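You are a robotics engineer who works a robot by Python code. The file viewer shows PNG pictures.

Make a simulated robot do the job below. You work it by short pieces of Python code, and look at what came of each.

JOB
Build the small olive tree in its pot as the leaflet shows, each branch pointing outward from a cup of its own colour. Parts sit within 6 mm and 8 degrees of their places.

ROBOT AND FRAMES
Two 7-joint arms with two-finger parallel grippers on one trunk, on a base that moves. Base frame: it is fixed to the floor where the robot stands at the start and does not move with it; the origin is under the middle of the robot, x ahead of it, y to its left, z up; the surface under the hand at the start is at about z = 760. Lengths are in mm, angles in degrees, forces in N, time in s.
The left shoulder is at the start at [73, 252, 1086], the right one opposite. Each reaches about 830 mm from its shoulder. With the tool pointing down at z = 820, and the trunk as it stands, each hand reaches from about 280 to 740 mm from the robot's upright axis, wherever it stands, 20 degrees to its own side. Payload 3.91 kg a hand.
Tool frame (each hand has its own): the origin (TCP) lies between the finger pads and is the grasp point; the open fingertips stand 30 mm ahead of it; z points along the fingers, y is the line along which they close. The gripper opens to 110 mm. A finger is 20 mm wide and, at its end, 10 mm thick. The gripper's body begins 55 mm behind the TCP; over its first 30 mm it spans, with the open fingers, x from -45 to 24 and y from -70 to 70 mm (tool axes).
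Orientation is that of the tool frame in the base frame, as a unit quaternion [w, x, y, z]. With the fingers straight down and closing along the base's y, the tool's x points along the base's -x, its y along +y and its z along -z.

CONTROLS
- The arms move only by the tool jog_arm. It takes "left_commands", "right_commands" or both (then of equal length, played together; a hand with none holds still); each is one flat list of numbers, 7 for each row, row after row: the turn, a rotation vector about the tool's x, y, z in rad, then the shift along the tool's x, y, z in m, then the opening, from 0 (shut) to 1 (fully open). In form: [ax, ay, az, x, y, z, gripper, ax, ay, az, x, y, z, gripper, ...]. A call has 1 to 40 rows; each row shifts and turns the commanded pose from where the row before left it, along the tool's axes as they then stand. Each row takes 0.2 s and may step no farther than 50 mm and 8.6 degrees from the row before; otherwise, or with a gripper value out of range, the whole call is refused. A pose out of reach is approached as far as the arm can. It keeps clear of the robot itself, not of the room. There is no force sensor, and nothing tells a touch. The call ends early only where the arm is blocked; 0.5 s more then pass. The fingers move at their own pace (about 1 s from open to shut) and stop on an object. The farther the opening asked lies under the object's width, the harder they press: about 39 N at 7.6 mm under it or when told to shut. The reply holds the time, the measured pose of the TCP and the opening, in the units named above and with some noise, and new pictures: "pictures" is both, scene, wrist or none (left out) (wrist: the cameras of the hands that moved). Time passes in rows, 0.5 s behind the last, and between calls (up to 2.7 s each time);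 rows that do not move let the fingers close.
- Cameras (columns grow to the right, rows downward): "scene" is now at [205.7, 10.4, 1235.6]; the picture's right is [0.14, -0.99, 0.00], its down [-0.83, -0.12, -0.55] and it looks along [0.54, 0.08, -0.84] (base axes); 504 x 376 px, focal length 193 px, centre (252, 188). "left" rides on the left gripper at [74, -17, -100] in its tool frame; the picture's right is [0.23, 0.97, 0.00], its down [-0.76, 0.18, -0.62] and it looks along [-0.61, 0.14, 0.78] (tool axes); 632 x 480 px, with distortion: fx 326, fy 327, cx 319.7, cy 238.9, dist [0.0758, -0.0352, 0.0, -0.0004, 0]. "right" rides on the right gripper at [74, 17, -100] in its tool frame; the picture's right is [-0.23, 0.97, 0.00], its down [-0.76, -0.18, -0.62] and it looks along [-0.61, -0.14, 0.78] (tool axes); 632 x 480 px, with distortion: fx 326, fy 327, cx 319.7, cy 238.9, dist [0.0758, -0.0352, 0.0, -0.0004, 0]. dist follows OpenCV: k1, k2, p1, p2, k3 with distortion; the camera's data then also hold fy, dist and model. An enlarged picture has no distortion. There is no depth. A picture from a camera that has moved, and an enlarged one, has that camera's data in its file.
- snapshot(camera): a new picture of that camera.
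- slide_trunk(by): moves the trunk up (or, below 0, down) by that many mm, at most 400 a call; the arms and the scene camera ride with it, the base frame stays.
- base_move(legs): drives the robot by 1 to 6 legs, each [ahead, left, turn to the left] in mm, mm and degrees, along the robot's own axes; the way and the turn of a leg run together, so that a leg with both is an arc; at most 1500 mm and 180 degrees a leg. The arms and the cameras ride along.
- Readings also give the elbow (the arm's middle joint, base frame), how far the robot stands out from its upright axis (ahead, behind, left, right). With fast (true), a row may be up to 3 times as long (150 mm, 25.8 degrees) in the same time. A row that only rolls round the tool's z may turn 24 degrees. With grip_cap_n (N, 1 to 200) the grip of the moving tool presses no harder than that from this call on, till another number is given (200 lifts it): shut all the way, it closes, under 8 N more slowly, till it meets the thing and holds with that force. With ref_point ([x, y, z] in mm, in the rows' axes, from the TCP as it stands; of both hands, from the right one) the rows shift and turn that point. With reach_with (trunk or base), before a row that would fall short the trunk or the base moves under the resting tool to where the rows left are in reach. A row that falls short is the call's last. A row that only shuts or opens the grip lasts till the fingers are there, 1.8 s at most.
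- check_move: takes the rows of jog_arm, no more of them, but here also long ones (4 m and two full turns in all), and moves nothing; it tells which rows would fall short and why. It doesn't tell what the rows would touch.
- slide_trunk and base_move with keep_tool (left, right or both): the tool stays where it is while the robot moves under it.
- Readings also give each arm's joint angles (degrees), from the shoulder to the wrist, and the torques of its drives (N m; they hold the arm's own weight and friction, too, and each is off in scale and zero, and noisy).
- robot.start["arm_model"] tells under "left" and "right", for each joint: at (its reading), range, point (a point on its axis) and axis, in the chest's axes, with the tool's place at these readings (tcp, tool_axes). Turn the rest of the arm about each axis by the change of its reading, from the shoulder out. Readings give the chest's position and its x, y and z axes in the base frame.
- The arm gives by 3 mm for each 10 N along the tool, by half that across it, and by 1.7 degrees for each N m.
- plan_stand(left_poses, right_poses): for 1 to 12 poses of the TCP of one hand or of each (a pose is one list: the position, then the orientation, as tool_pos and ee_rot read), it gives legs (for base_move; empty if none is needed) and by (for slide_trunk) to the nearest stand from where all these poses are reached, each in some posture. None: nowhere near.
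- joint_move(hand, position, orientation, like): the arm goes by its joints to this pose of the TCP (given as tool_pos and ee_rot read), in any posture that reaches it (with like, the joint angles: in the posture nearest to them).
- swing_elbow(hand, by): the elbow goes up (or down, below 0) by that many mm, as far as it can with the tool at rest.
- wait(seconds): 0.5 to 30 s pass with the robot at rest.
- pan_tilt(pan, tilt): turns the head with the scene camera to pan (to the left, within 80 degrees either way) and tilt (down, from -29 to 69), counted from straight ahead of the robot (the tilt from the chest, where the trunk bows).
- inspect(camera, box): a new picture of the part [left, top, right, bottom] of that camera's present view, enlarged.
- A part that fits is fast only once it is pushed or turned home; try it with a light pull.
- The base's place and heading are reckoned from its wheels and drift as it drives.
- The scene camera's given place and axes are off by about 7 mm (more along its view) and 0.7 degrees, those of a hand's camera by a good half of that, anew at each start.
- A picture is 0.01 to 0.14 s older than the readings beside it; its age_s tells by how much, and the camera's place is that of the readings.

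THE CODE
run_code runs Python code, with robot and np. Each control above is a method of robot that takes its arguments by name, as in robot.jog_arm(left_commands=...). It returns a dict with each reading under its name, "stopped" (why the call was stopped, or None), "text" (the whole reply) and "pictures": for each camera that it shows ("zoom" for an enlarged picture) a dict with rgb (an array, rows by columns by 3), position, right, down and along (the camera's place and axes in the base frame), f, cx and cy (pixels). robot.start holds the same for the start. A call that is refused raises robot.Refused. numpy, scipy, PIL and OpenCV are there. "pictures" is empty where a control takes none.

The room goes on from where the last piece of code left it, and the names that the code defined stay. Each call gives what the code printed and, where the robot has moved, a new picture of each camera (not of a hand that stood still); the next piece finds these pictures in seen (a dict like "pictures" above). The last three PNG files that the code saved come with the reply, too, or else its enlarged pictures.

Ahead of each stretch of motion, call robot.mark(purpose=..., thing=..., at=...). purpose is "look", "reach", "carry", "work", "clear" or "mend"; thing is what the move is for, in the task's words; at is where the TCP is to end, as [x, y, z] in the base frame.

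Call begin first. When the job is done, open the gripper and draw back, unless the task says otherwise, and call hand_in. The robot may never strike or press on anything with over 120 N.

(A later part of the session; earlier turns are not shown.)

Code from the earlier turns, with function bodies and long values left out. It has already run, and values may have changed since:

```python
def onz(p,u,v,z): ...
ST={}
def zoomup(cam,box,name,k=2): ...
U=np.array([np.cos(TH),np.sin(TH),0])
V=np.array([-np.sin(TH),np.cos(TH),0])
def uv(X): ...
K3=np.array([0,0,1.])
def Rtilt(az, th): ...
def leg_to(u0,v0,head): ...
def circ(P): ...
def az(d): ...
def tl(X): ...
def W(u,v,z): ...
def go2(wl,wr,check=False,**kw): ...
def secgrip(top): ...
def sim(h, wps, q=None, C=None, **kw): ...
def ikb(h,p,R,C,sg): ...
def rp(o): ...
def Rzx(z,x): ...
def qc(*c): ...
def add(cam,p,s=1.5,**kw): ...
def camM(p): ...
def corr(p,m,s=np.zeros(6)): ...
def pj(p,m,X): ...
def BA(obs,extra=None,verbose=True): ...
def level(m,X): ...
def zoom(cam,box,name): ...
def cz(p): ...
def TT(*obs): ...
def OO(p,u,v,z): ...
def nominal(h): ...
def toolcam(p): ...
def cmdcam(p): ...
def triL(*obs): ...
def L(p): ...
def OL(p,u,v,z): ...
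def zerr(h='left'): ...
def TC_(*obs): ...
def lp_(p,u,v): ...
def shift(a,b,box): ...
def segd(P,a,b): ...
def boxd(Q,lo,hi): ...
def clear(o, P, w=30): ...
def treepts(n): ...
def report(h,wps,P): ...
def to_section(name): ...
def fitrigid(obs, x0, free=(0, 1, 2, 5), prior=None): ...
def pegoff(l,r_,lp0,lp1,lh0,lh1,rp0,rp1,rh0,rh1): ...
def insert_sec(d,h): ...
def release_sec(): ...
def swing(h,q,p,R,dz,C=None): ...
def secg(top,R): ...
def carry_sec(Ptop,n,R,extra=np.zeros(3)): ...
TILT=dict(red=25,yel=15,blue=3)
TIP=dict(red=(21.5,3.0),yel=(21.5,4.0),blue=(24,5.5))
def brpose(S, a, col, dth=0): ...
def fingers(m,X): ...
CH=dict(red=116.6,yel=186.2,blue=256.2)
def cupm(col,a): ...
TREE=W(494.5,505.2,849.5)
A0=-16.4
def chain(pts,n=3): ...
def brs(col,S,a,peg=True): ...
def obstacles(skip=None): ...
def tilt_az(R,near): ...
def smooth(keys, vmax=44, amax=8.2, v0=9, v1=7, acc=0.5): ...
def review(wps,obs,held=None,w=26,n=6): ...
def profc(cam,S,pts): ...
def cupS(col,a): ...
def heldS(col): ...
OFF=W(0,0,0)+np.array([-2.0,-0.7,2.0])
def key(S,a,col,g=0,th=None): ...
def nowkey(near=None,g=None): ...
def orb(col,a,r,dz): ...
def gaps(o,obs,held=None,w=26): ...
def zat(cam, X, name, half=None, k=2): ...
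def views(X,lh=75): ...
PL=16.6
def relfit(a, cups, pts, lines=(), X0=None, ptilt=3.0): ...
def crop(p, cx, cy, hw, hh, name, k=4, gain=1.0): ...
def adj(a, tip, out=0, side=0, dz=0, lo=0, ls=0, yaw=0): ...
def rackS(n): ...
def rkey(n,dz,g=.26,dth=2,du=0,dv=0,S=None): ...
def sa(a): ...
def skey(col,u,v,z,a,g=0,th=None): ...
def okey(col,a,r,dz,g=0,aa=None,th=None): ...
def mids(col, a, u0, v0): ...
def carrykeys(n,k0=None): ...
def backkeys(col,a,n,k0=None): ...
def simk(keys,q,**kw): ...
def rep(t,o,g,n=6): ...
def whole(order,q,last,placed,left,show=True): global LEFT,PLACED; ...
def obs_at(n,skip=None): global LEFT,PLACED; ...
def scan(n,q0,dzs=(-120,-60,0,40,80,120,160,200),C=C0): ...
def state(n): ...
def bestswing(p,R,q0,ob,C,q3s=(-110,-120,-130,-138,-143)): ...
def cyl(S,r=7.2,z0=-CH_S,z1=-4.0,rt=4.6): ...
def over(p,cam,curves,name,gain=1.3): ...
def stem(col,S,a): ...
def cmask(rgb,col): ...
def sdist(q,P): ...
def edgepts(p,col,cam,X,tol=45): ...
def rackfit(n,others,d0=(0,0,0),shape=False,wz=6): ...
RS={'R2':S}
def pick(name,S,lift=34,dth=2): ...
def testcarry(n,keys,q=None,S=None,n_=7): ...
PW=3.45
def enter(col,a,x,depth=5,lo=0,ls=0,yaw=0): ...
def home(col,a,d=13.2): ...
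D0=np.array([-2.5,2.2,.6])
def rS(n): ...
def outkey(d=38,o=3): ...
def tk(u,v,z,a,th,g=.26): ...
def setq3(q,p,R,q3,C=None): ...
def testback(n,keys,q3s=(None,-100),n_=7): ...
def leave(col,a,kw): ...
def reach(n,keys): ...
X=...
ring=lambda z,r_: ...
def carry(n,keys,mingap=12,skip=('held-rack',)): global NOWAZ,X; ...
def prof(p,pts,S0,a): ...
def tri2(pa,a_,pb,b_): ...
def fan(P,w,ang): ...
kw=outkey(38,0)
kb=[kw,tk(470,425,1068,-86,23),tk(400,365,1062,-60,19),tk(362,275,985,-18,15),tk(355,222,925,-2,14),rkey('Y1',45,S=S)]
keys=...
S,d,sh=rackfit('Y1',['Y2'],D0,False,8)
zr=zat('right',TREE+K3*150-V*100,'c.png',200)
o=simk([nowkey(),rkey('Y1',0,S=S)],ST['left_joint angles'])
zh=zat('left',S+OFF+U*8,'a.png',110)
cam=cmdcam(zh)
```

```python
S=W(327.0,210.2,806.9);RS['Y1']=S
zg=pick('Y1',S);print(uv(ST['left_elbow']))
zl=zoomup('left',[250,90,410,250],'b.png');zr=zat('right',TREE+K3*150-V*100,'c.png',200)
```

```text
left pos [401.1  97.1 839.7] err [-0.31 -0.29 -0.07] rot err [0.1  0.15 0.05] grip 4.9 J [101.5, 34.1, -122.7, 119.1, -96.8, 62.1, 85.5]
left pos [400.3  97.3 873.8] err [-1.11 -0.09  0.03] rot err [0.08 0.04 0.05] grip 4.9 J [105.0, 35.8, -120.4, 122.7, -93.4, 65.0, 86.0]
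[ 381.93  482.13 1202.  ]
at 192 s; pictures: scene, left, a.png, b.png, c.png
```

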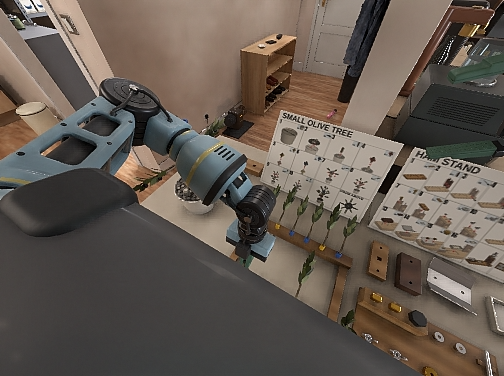

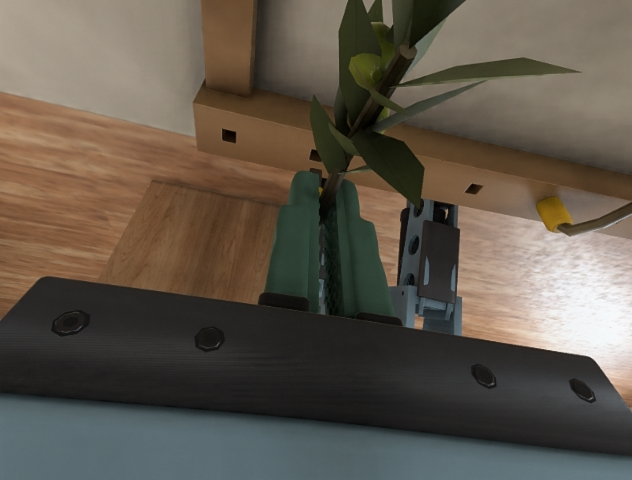

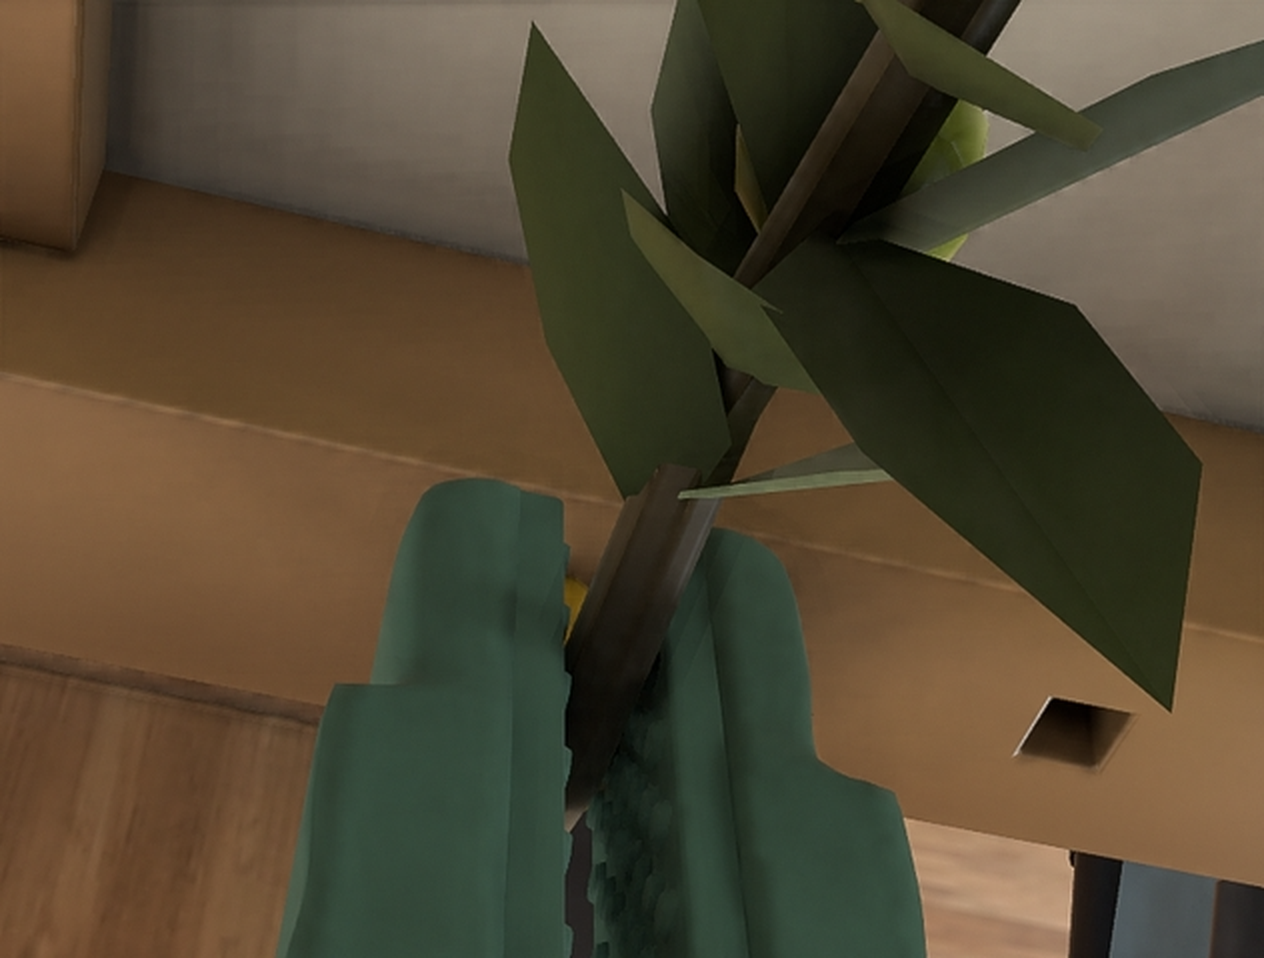

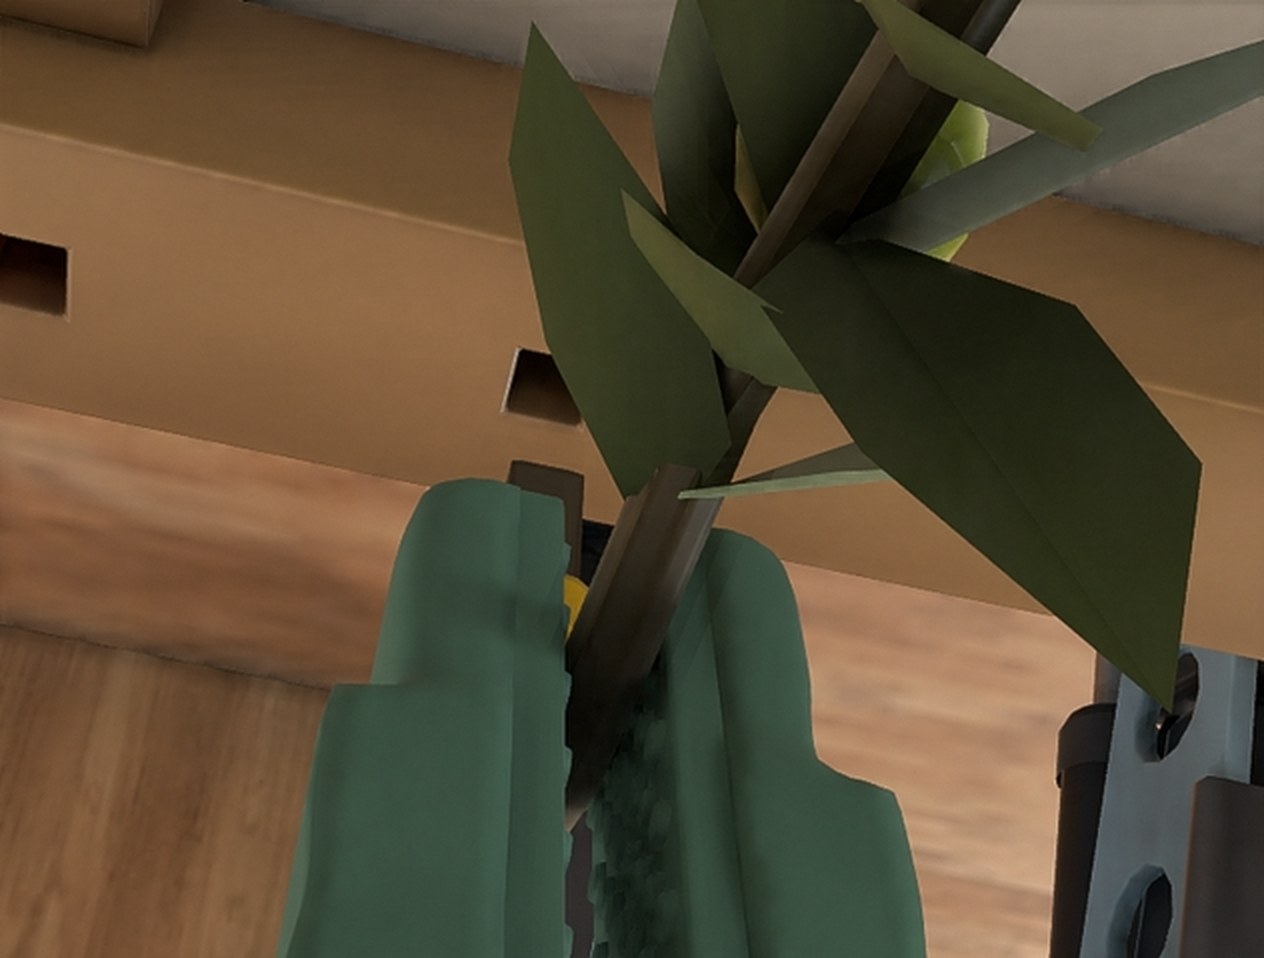

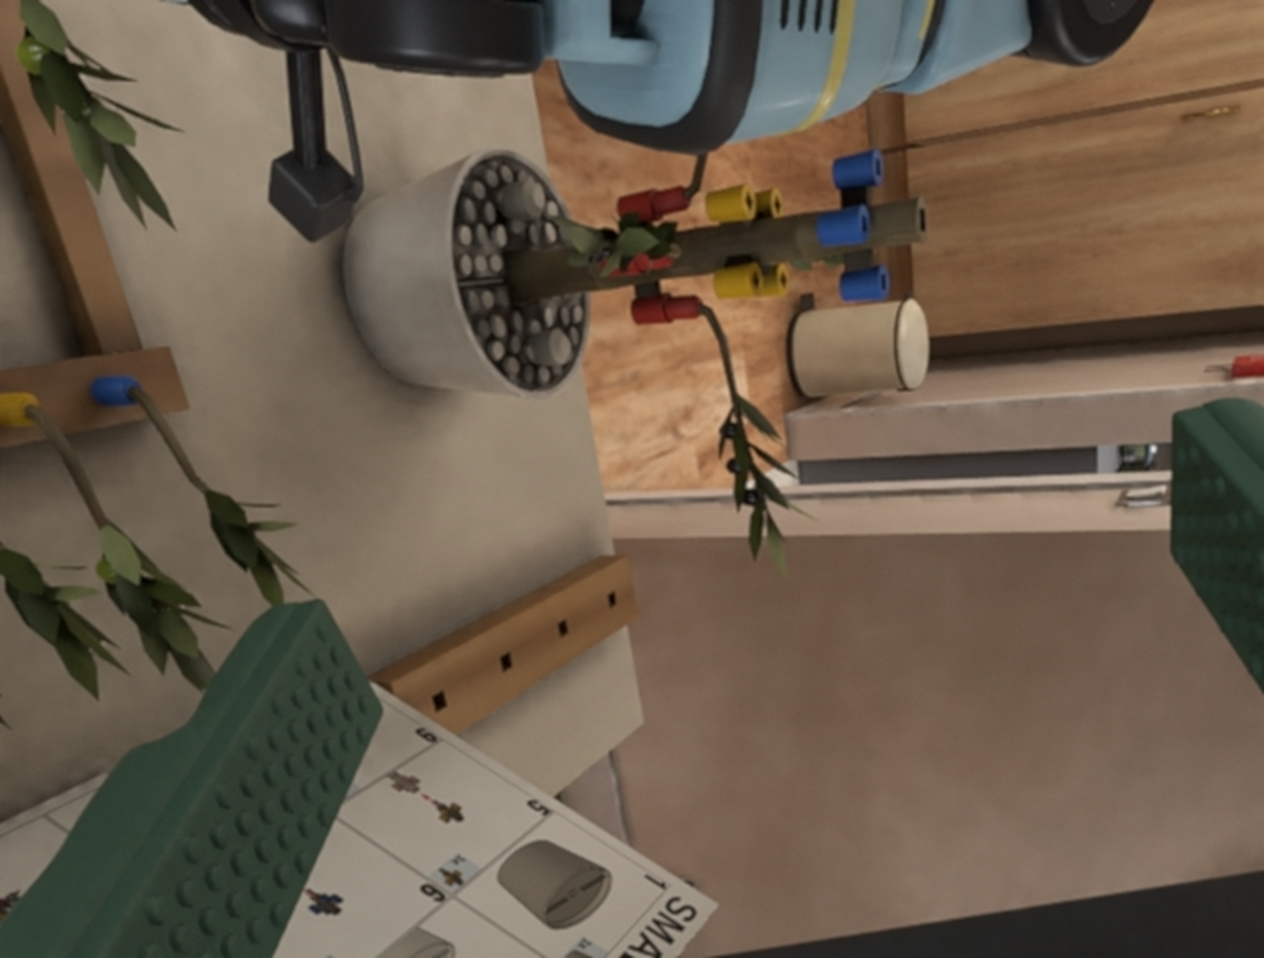

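```python
keys=[nowkey(),rkey('Y1',100,0,dth=1,dv=0,du=6,S=S),skey('yel',420,228,1055,5),skey('yel',535,325,1118,15),skey('yel',577,470,1118,38),okey('yel',45,62,44),okey('yel',45,29,32)]
va=carry('Y1',keys,15)
```

```text
c 20 end [ 131   65 -112   76  -70  100   57] elb [ 257  601 1281] mg 11.9 ik 0.0 held-trunk:22@15 held-placed:28@9 fing-trunk:40@15 fore-placed:40@0 cam-placed:43@2 elbow-trunk:47@0 fore-trunk:53@0 fing-placed:58@8
every row is in reach
left pos [ 669.6  365.8 1121.7] err [-2.37 -0.37  1.66] rot err [0.06 0.22 0.15] grip 4.9 J [133.2, 64.5, -113.1, 76.4, -69.2, 100.5, 57.6]
at 196 s; pictures: scene, left, a.png, b.png, c.png
```

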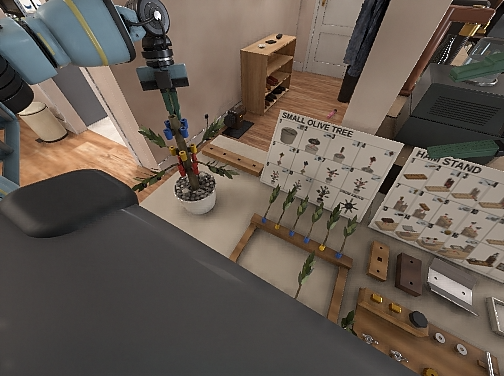

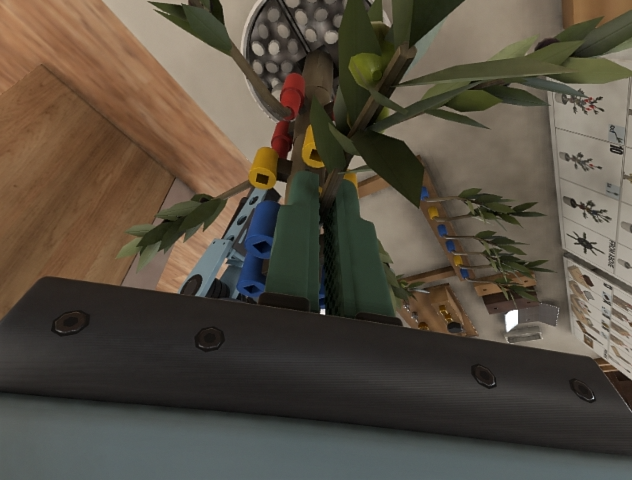

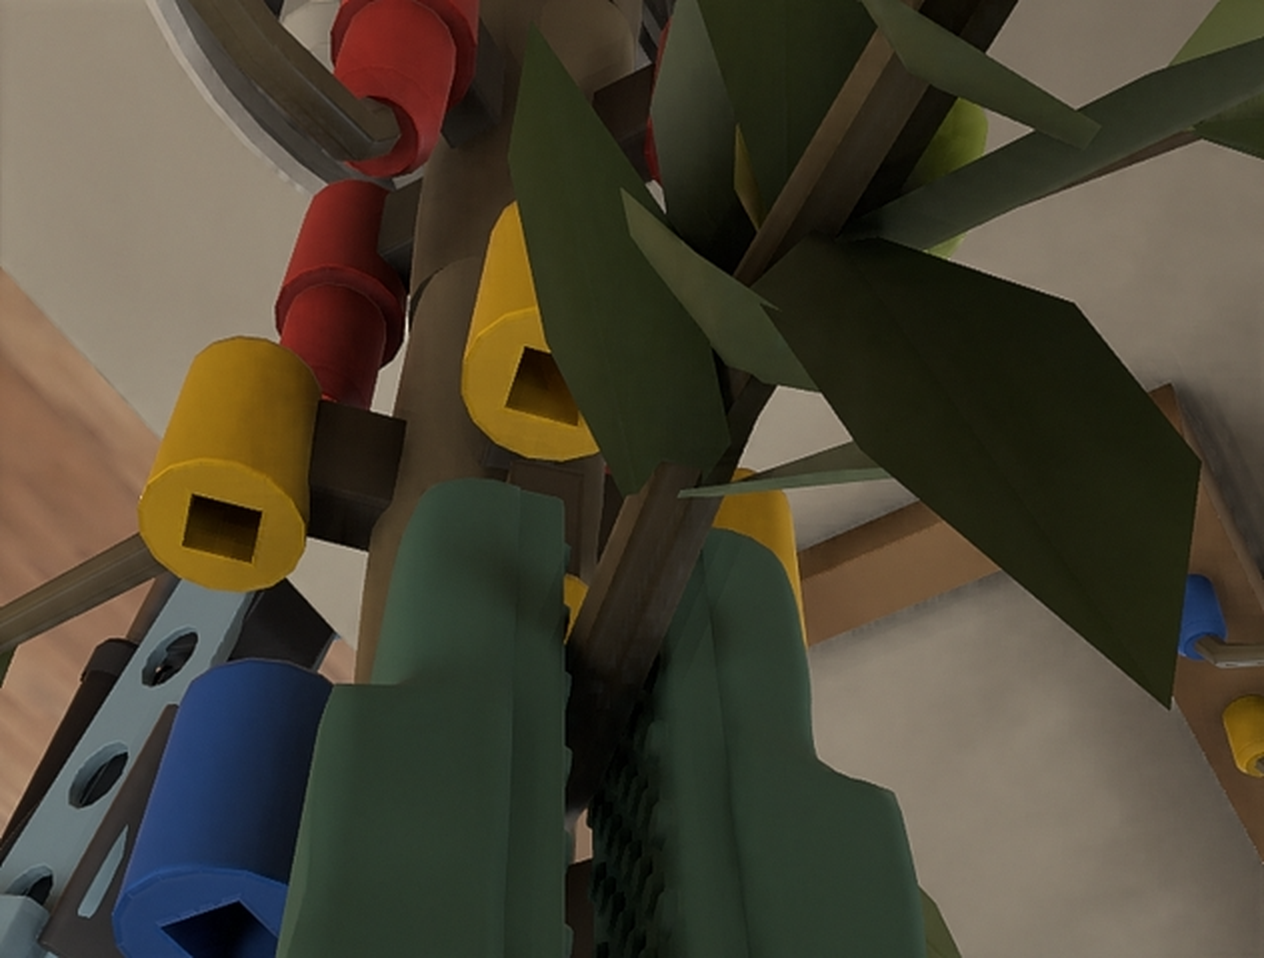

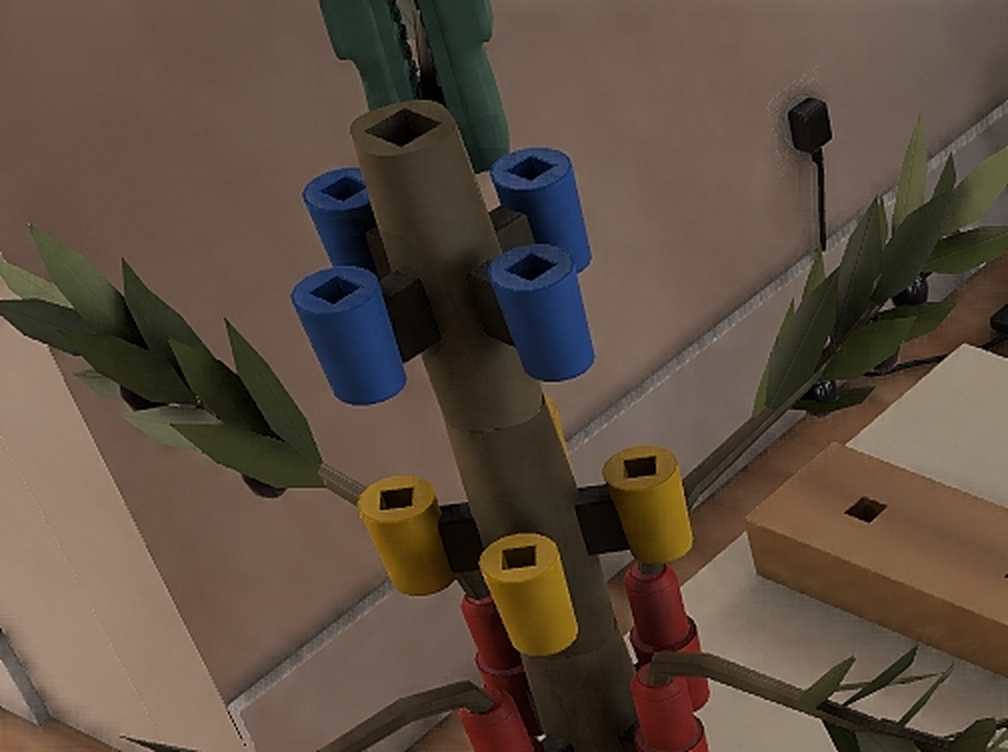

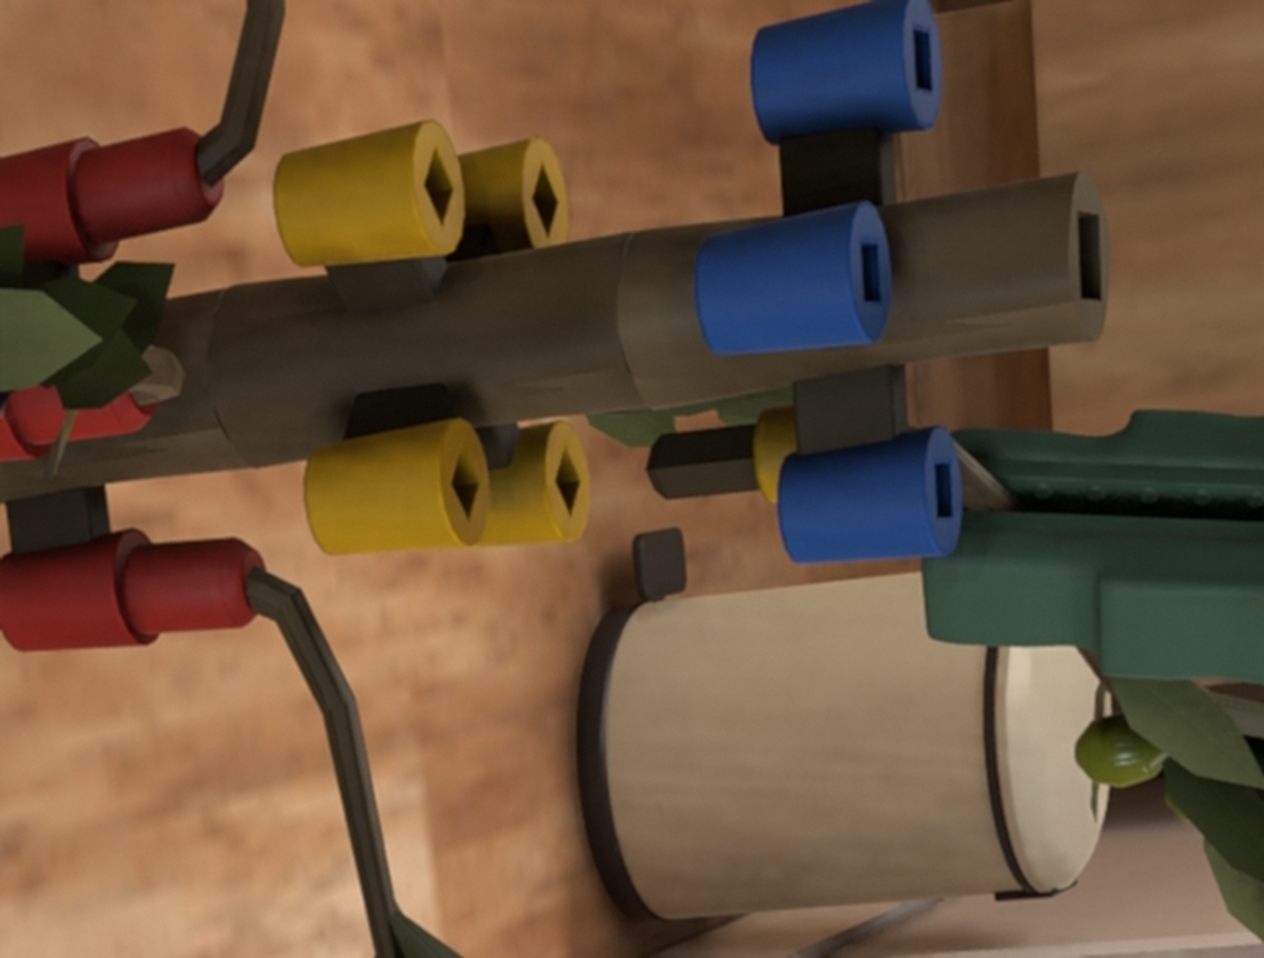

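```python
crop(va[0],560,420,100,100,'a.png',5,2.4);crop(zl,560,430,80,80,'b.png',6,2.0);crop(va[2],660,470,120,70,'c.png',5,1.8)
```

```text
at 196 s; pictures: a.png, b.png, c.png
```

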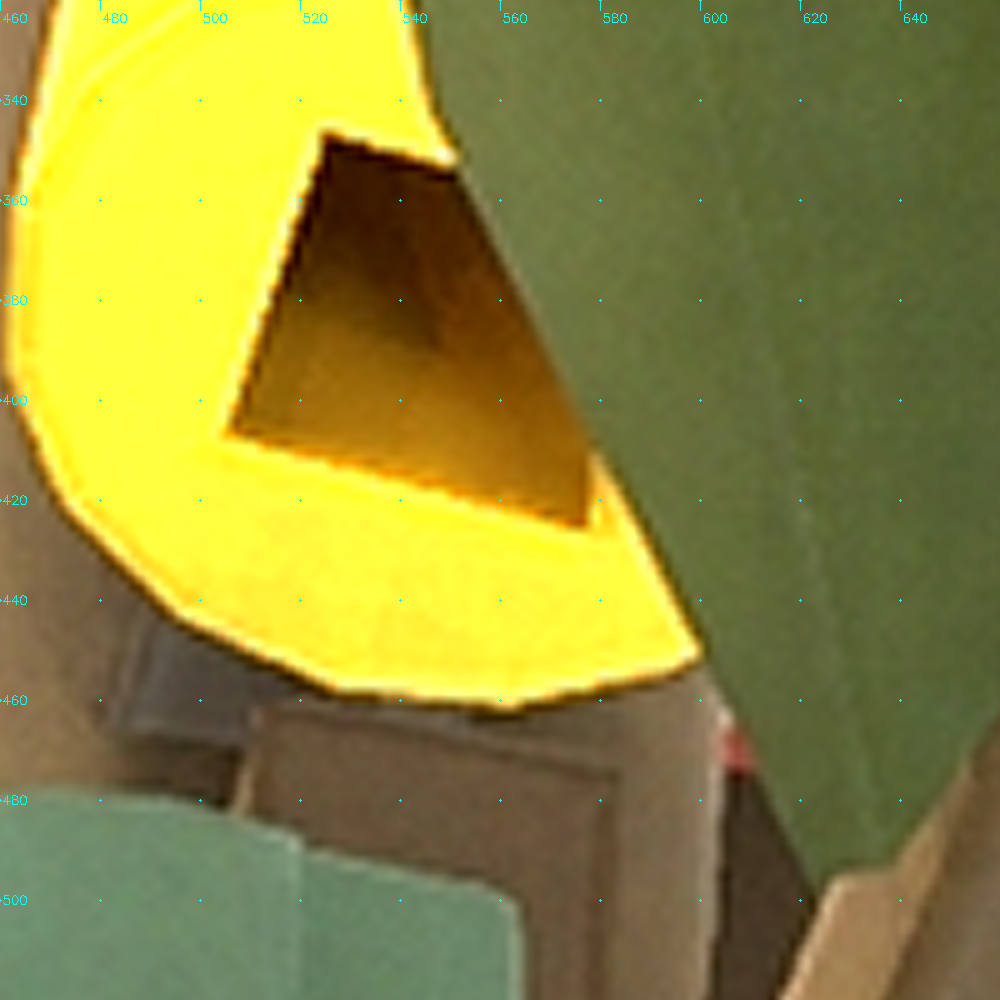

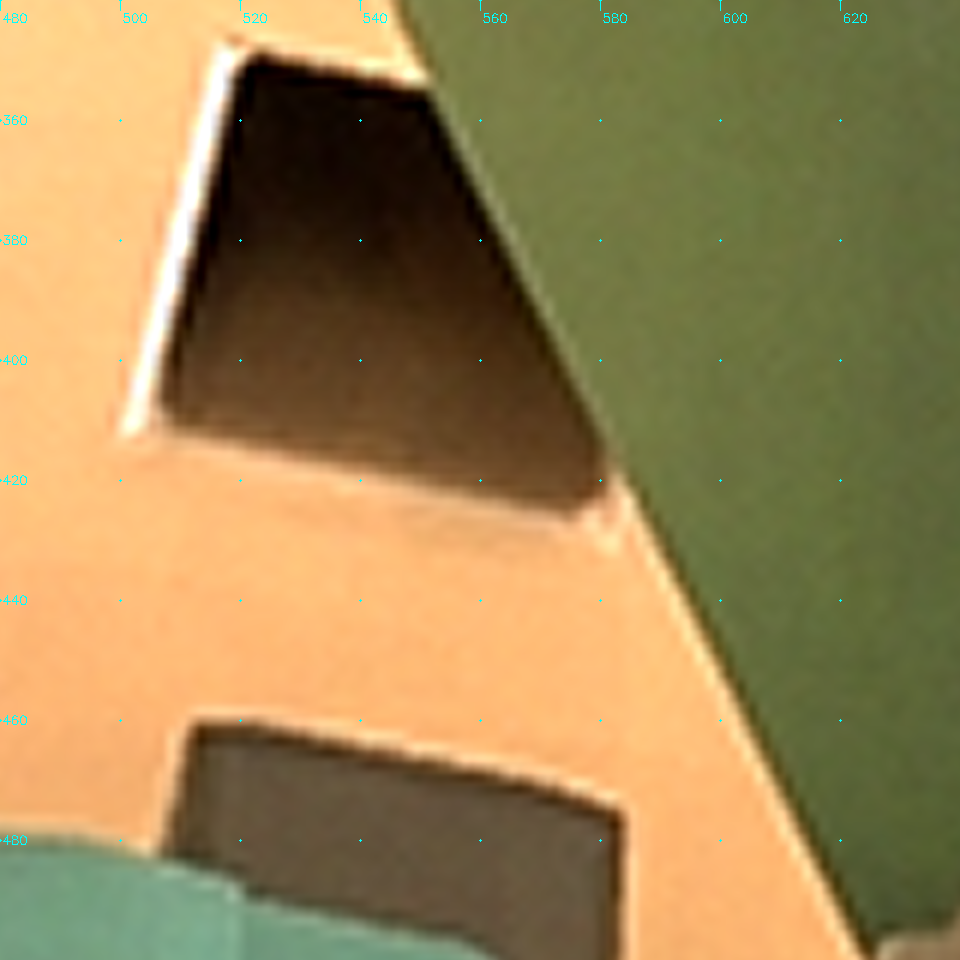

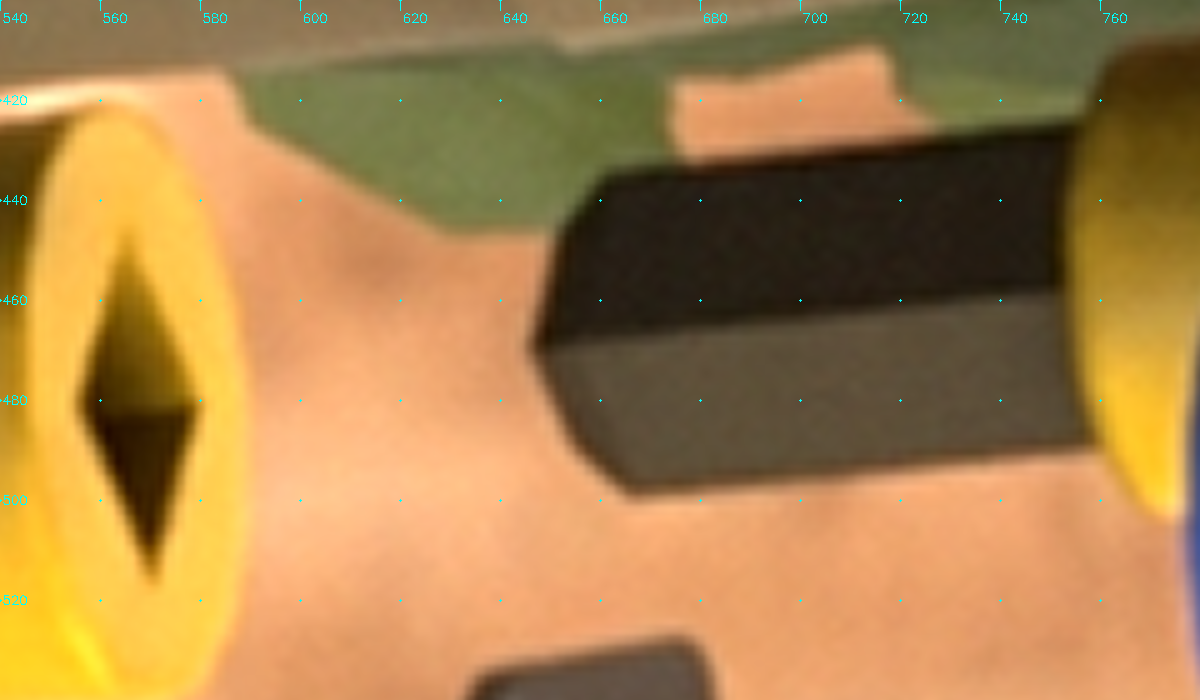

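```python
x,H=relfit(A0+45,[(va[0],550.7,386),(va[2],567.8,481)],
 [(va[0],(PW,PW,-PL),511.5,461),(va[0],(PW,-PW,-PL),583.5,474.5),(va[2],(-PW,PW,-PL),661,435),(va[2],(PW,-PW,-PL),666.5,499.5)],
 [(va[2],750,457.5)],X0=X)
def edgeaz(p,z,*prs):
    cam=L(p)
    for a_,b_ in prs:
        A_,B_=onz(cam,a_[0]/2,a_[1]/2,z),onz(cam,b_[0]/2,b_[1]/2,z);print('len %.1f az %.1f'%(np.linalg.norm(A_-B_),(az(B_-A_)-A0)%360),end=' | ')
    print()
edgeaz(va[0],H[2],((505,407),(524.5,346)),((577,426),(505,407)),((550.7,386),qc((192,495),(262,512),(252,562),(182,545))),((182,545),(192,495)),((252,562),(182,545)))
edgeaz(va[0],H[2]+x[2],((583.5,474.5),(511.5,461)))
edgeaz(zl,788,((506,410),(520,348)),((579,426),(506,410)));edgeaz(zl,788+17,((583.5,475),(512,460.5)))
edgeaz(va[2],H[2],((465,487),(567.8,481)),((437,187),(465,487)),((544,200),(567.8,481)))
edgeaz(va[1],H[2],((397,498),(640,467)),((519,556),(640,467)),((519,556),(397,498)))
```

```text
cup [ 515.82  528.15 1034.79] | peg out -0.23 side 0.08 up 16.93 | lean out 0.0 side 0.9 yaw 0.4 sd [0.16 0.14 0.13 2.05 1.9  1.28] res [ 0.1 -0.3  0.2  0.1  0.  -0.6  0.   0.5 -0.1]
len 7.6 az 42.1 | len 7.6 az 132.2 | len 40.6 az 176.9 | len 7.2 az 41.2 | len 7.7 az 132.2 | 
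len 6.8 az 137.0 | 
len 7.8 az 1.4 | len 7.7 az 90.1 | 
len 6.9 az 91.0 | 
len 41.5 az 87.6 | len 41.6 az 357.5 | len 41.2 az 357.5 | 
len 58.2 az 311.8 | len 40.8 az 356.6 | len 41.0 az 87.2 |
at 196 s; pictures: none, as the robot has not moved
```

```python
edgeaz(va[1],TREE[2]+CH['blue'],((332,291),(535,168)),((532,266),(341,188)));edgeaz(va[2],TREE[2]+CH['blue'],((923,58),(944,489)))
vb=enter('yel',45,x,yaw=-2)
```

```text
len 59.3 az 356.1 | len 58.9 az 87.7 | 
len 58.1 az 356.9 | 
left pos [ 670.7  365.4 1098.3] err [-1.96  0.03  0.19] rot err [-0.18  0.35  0.16] grip 4.9 J [130.7, 64.8, -113.2, 77.0, -69.9, 98.1, 55.5]
zerr 0.18907989760418786
at 197 s; pictures: scene, left, a.png, b.png, c.png
```

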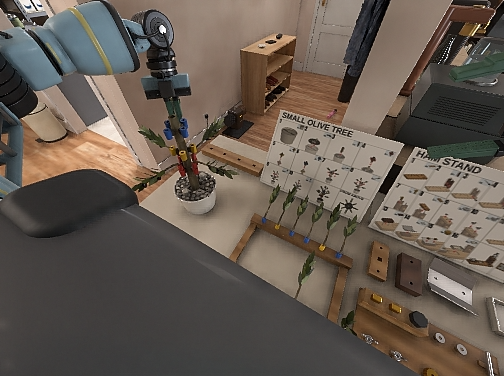

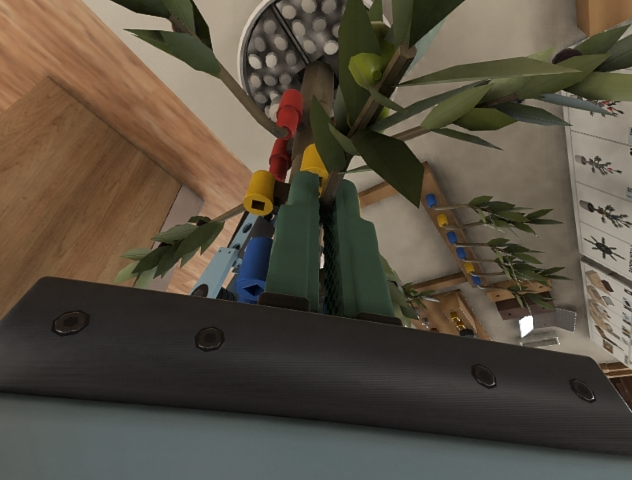

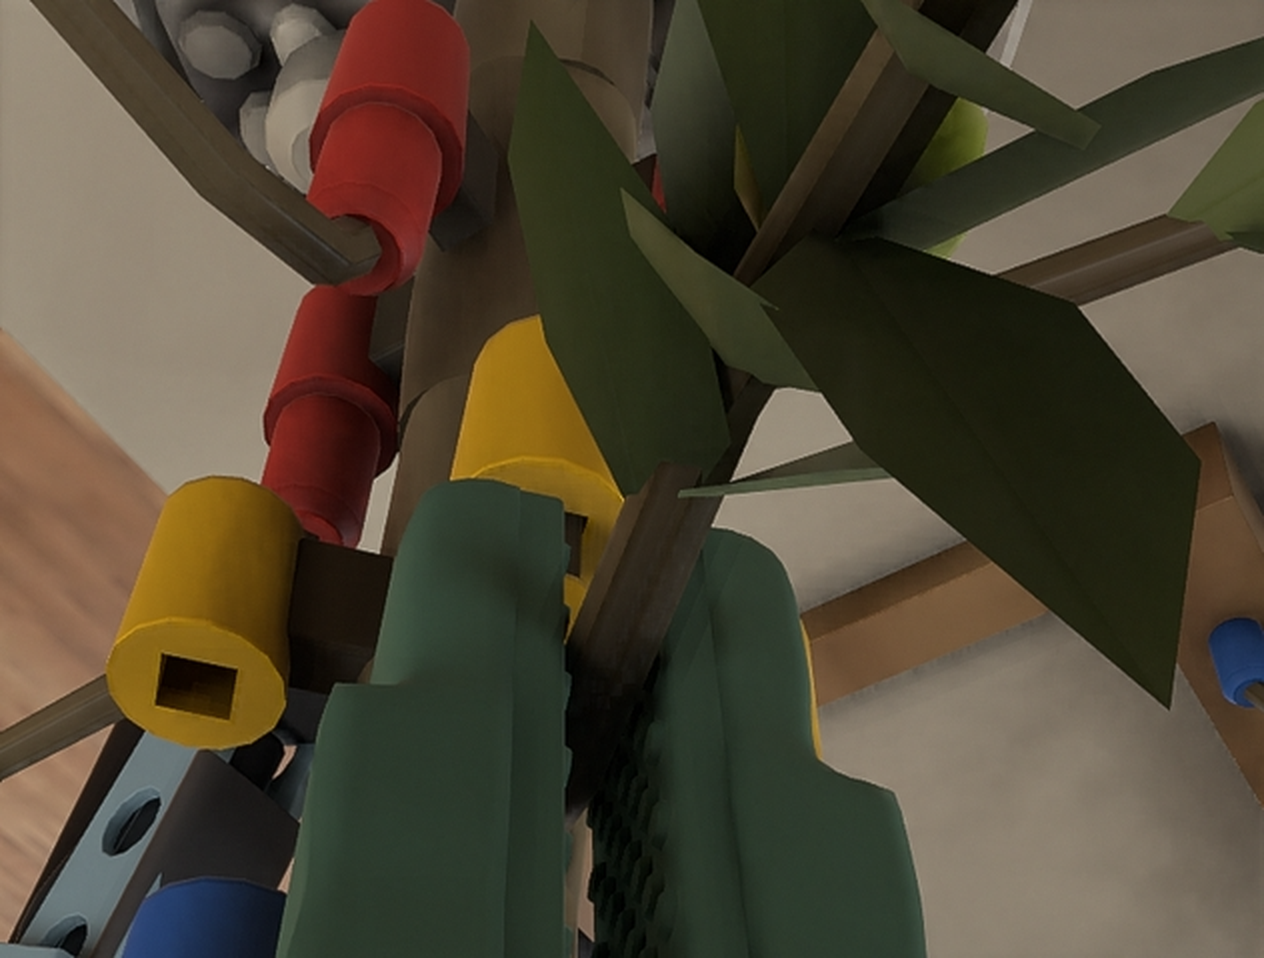

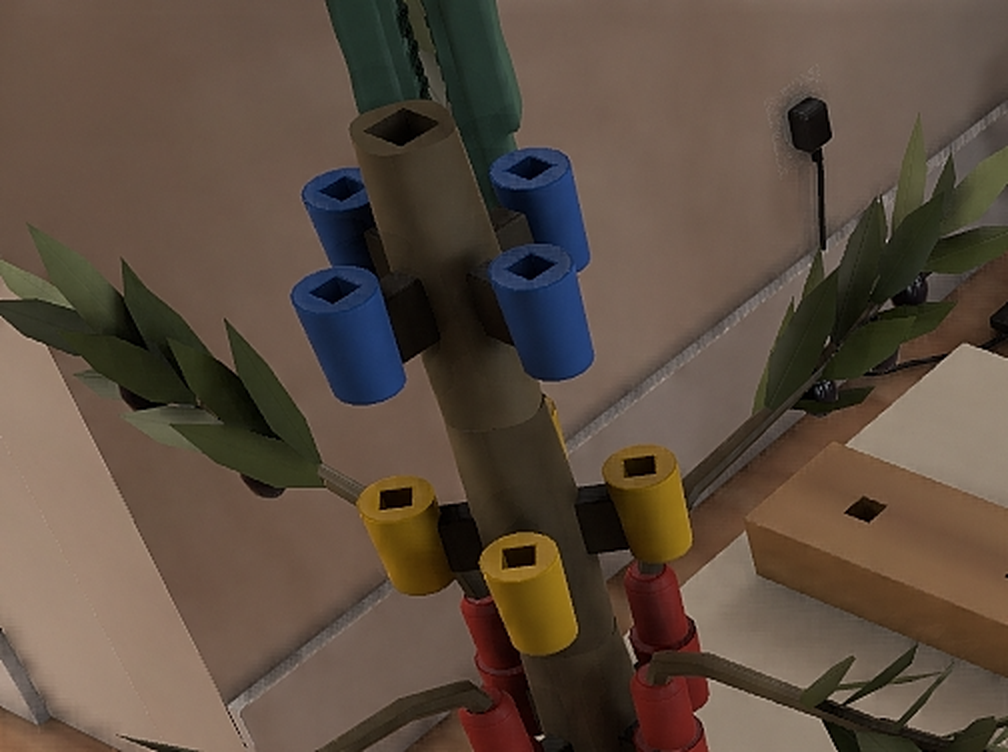

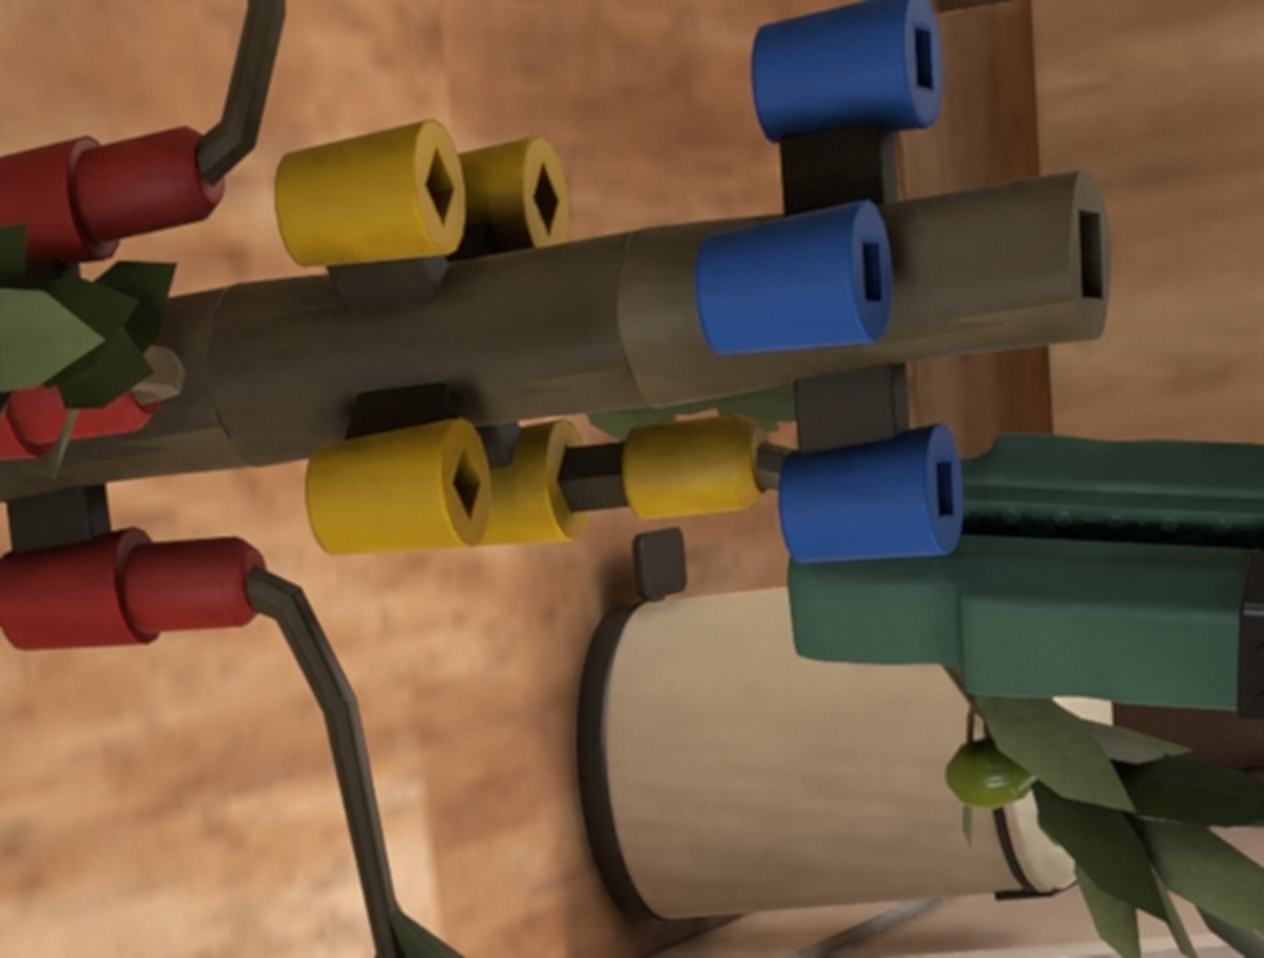

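```python
vc=home('yel',45,13.2)
```

```text
left pos [ 670.5  363.9 1087.1] err [-2.16 -1.47  2.19] rot err [-0.18  0.35  0.16] grip 4.9 J [129.3, 65.0, -113.3, 77.4, -70.2, 96.6, 55.4]
zerr 0.18907989760418786 2.189079897604188
at 198 s; pictures: scene, left, a.png, b.png, c.png
```

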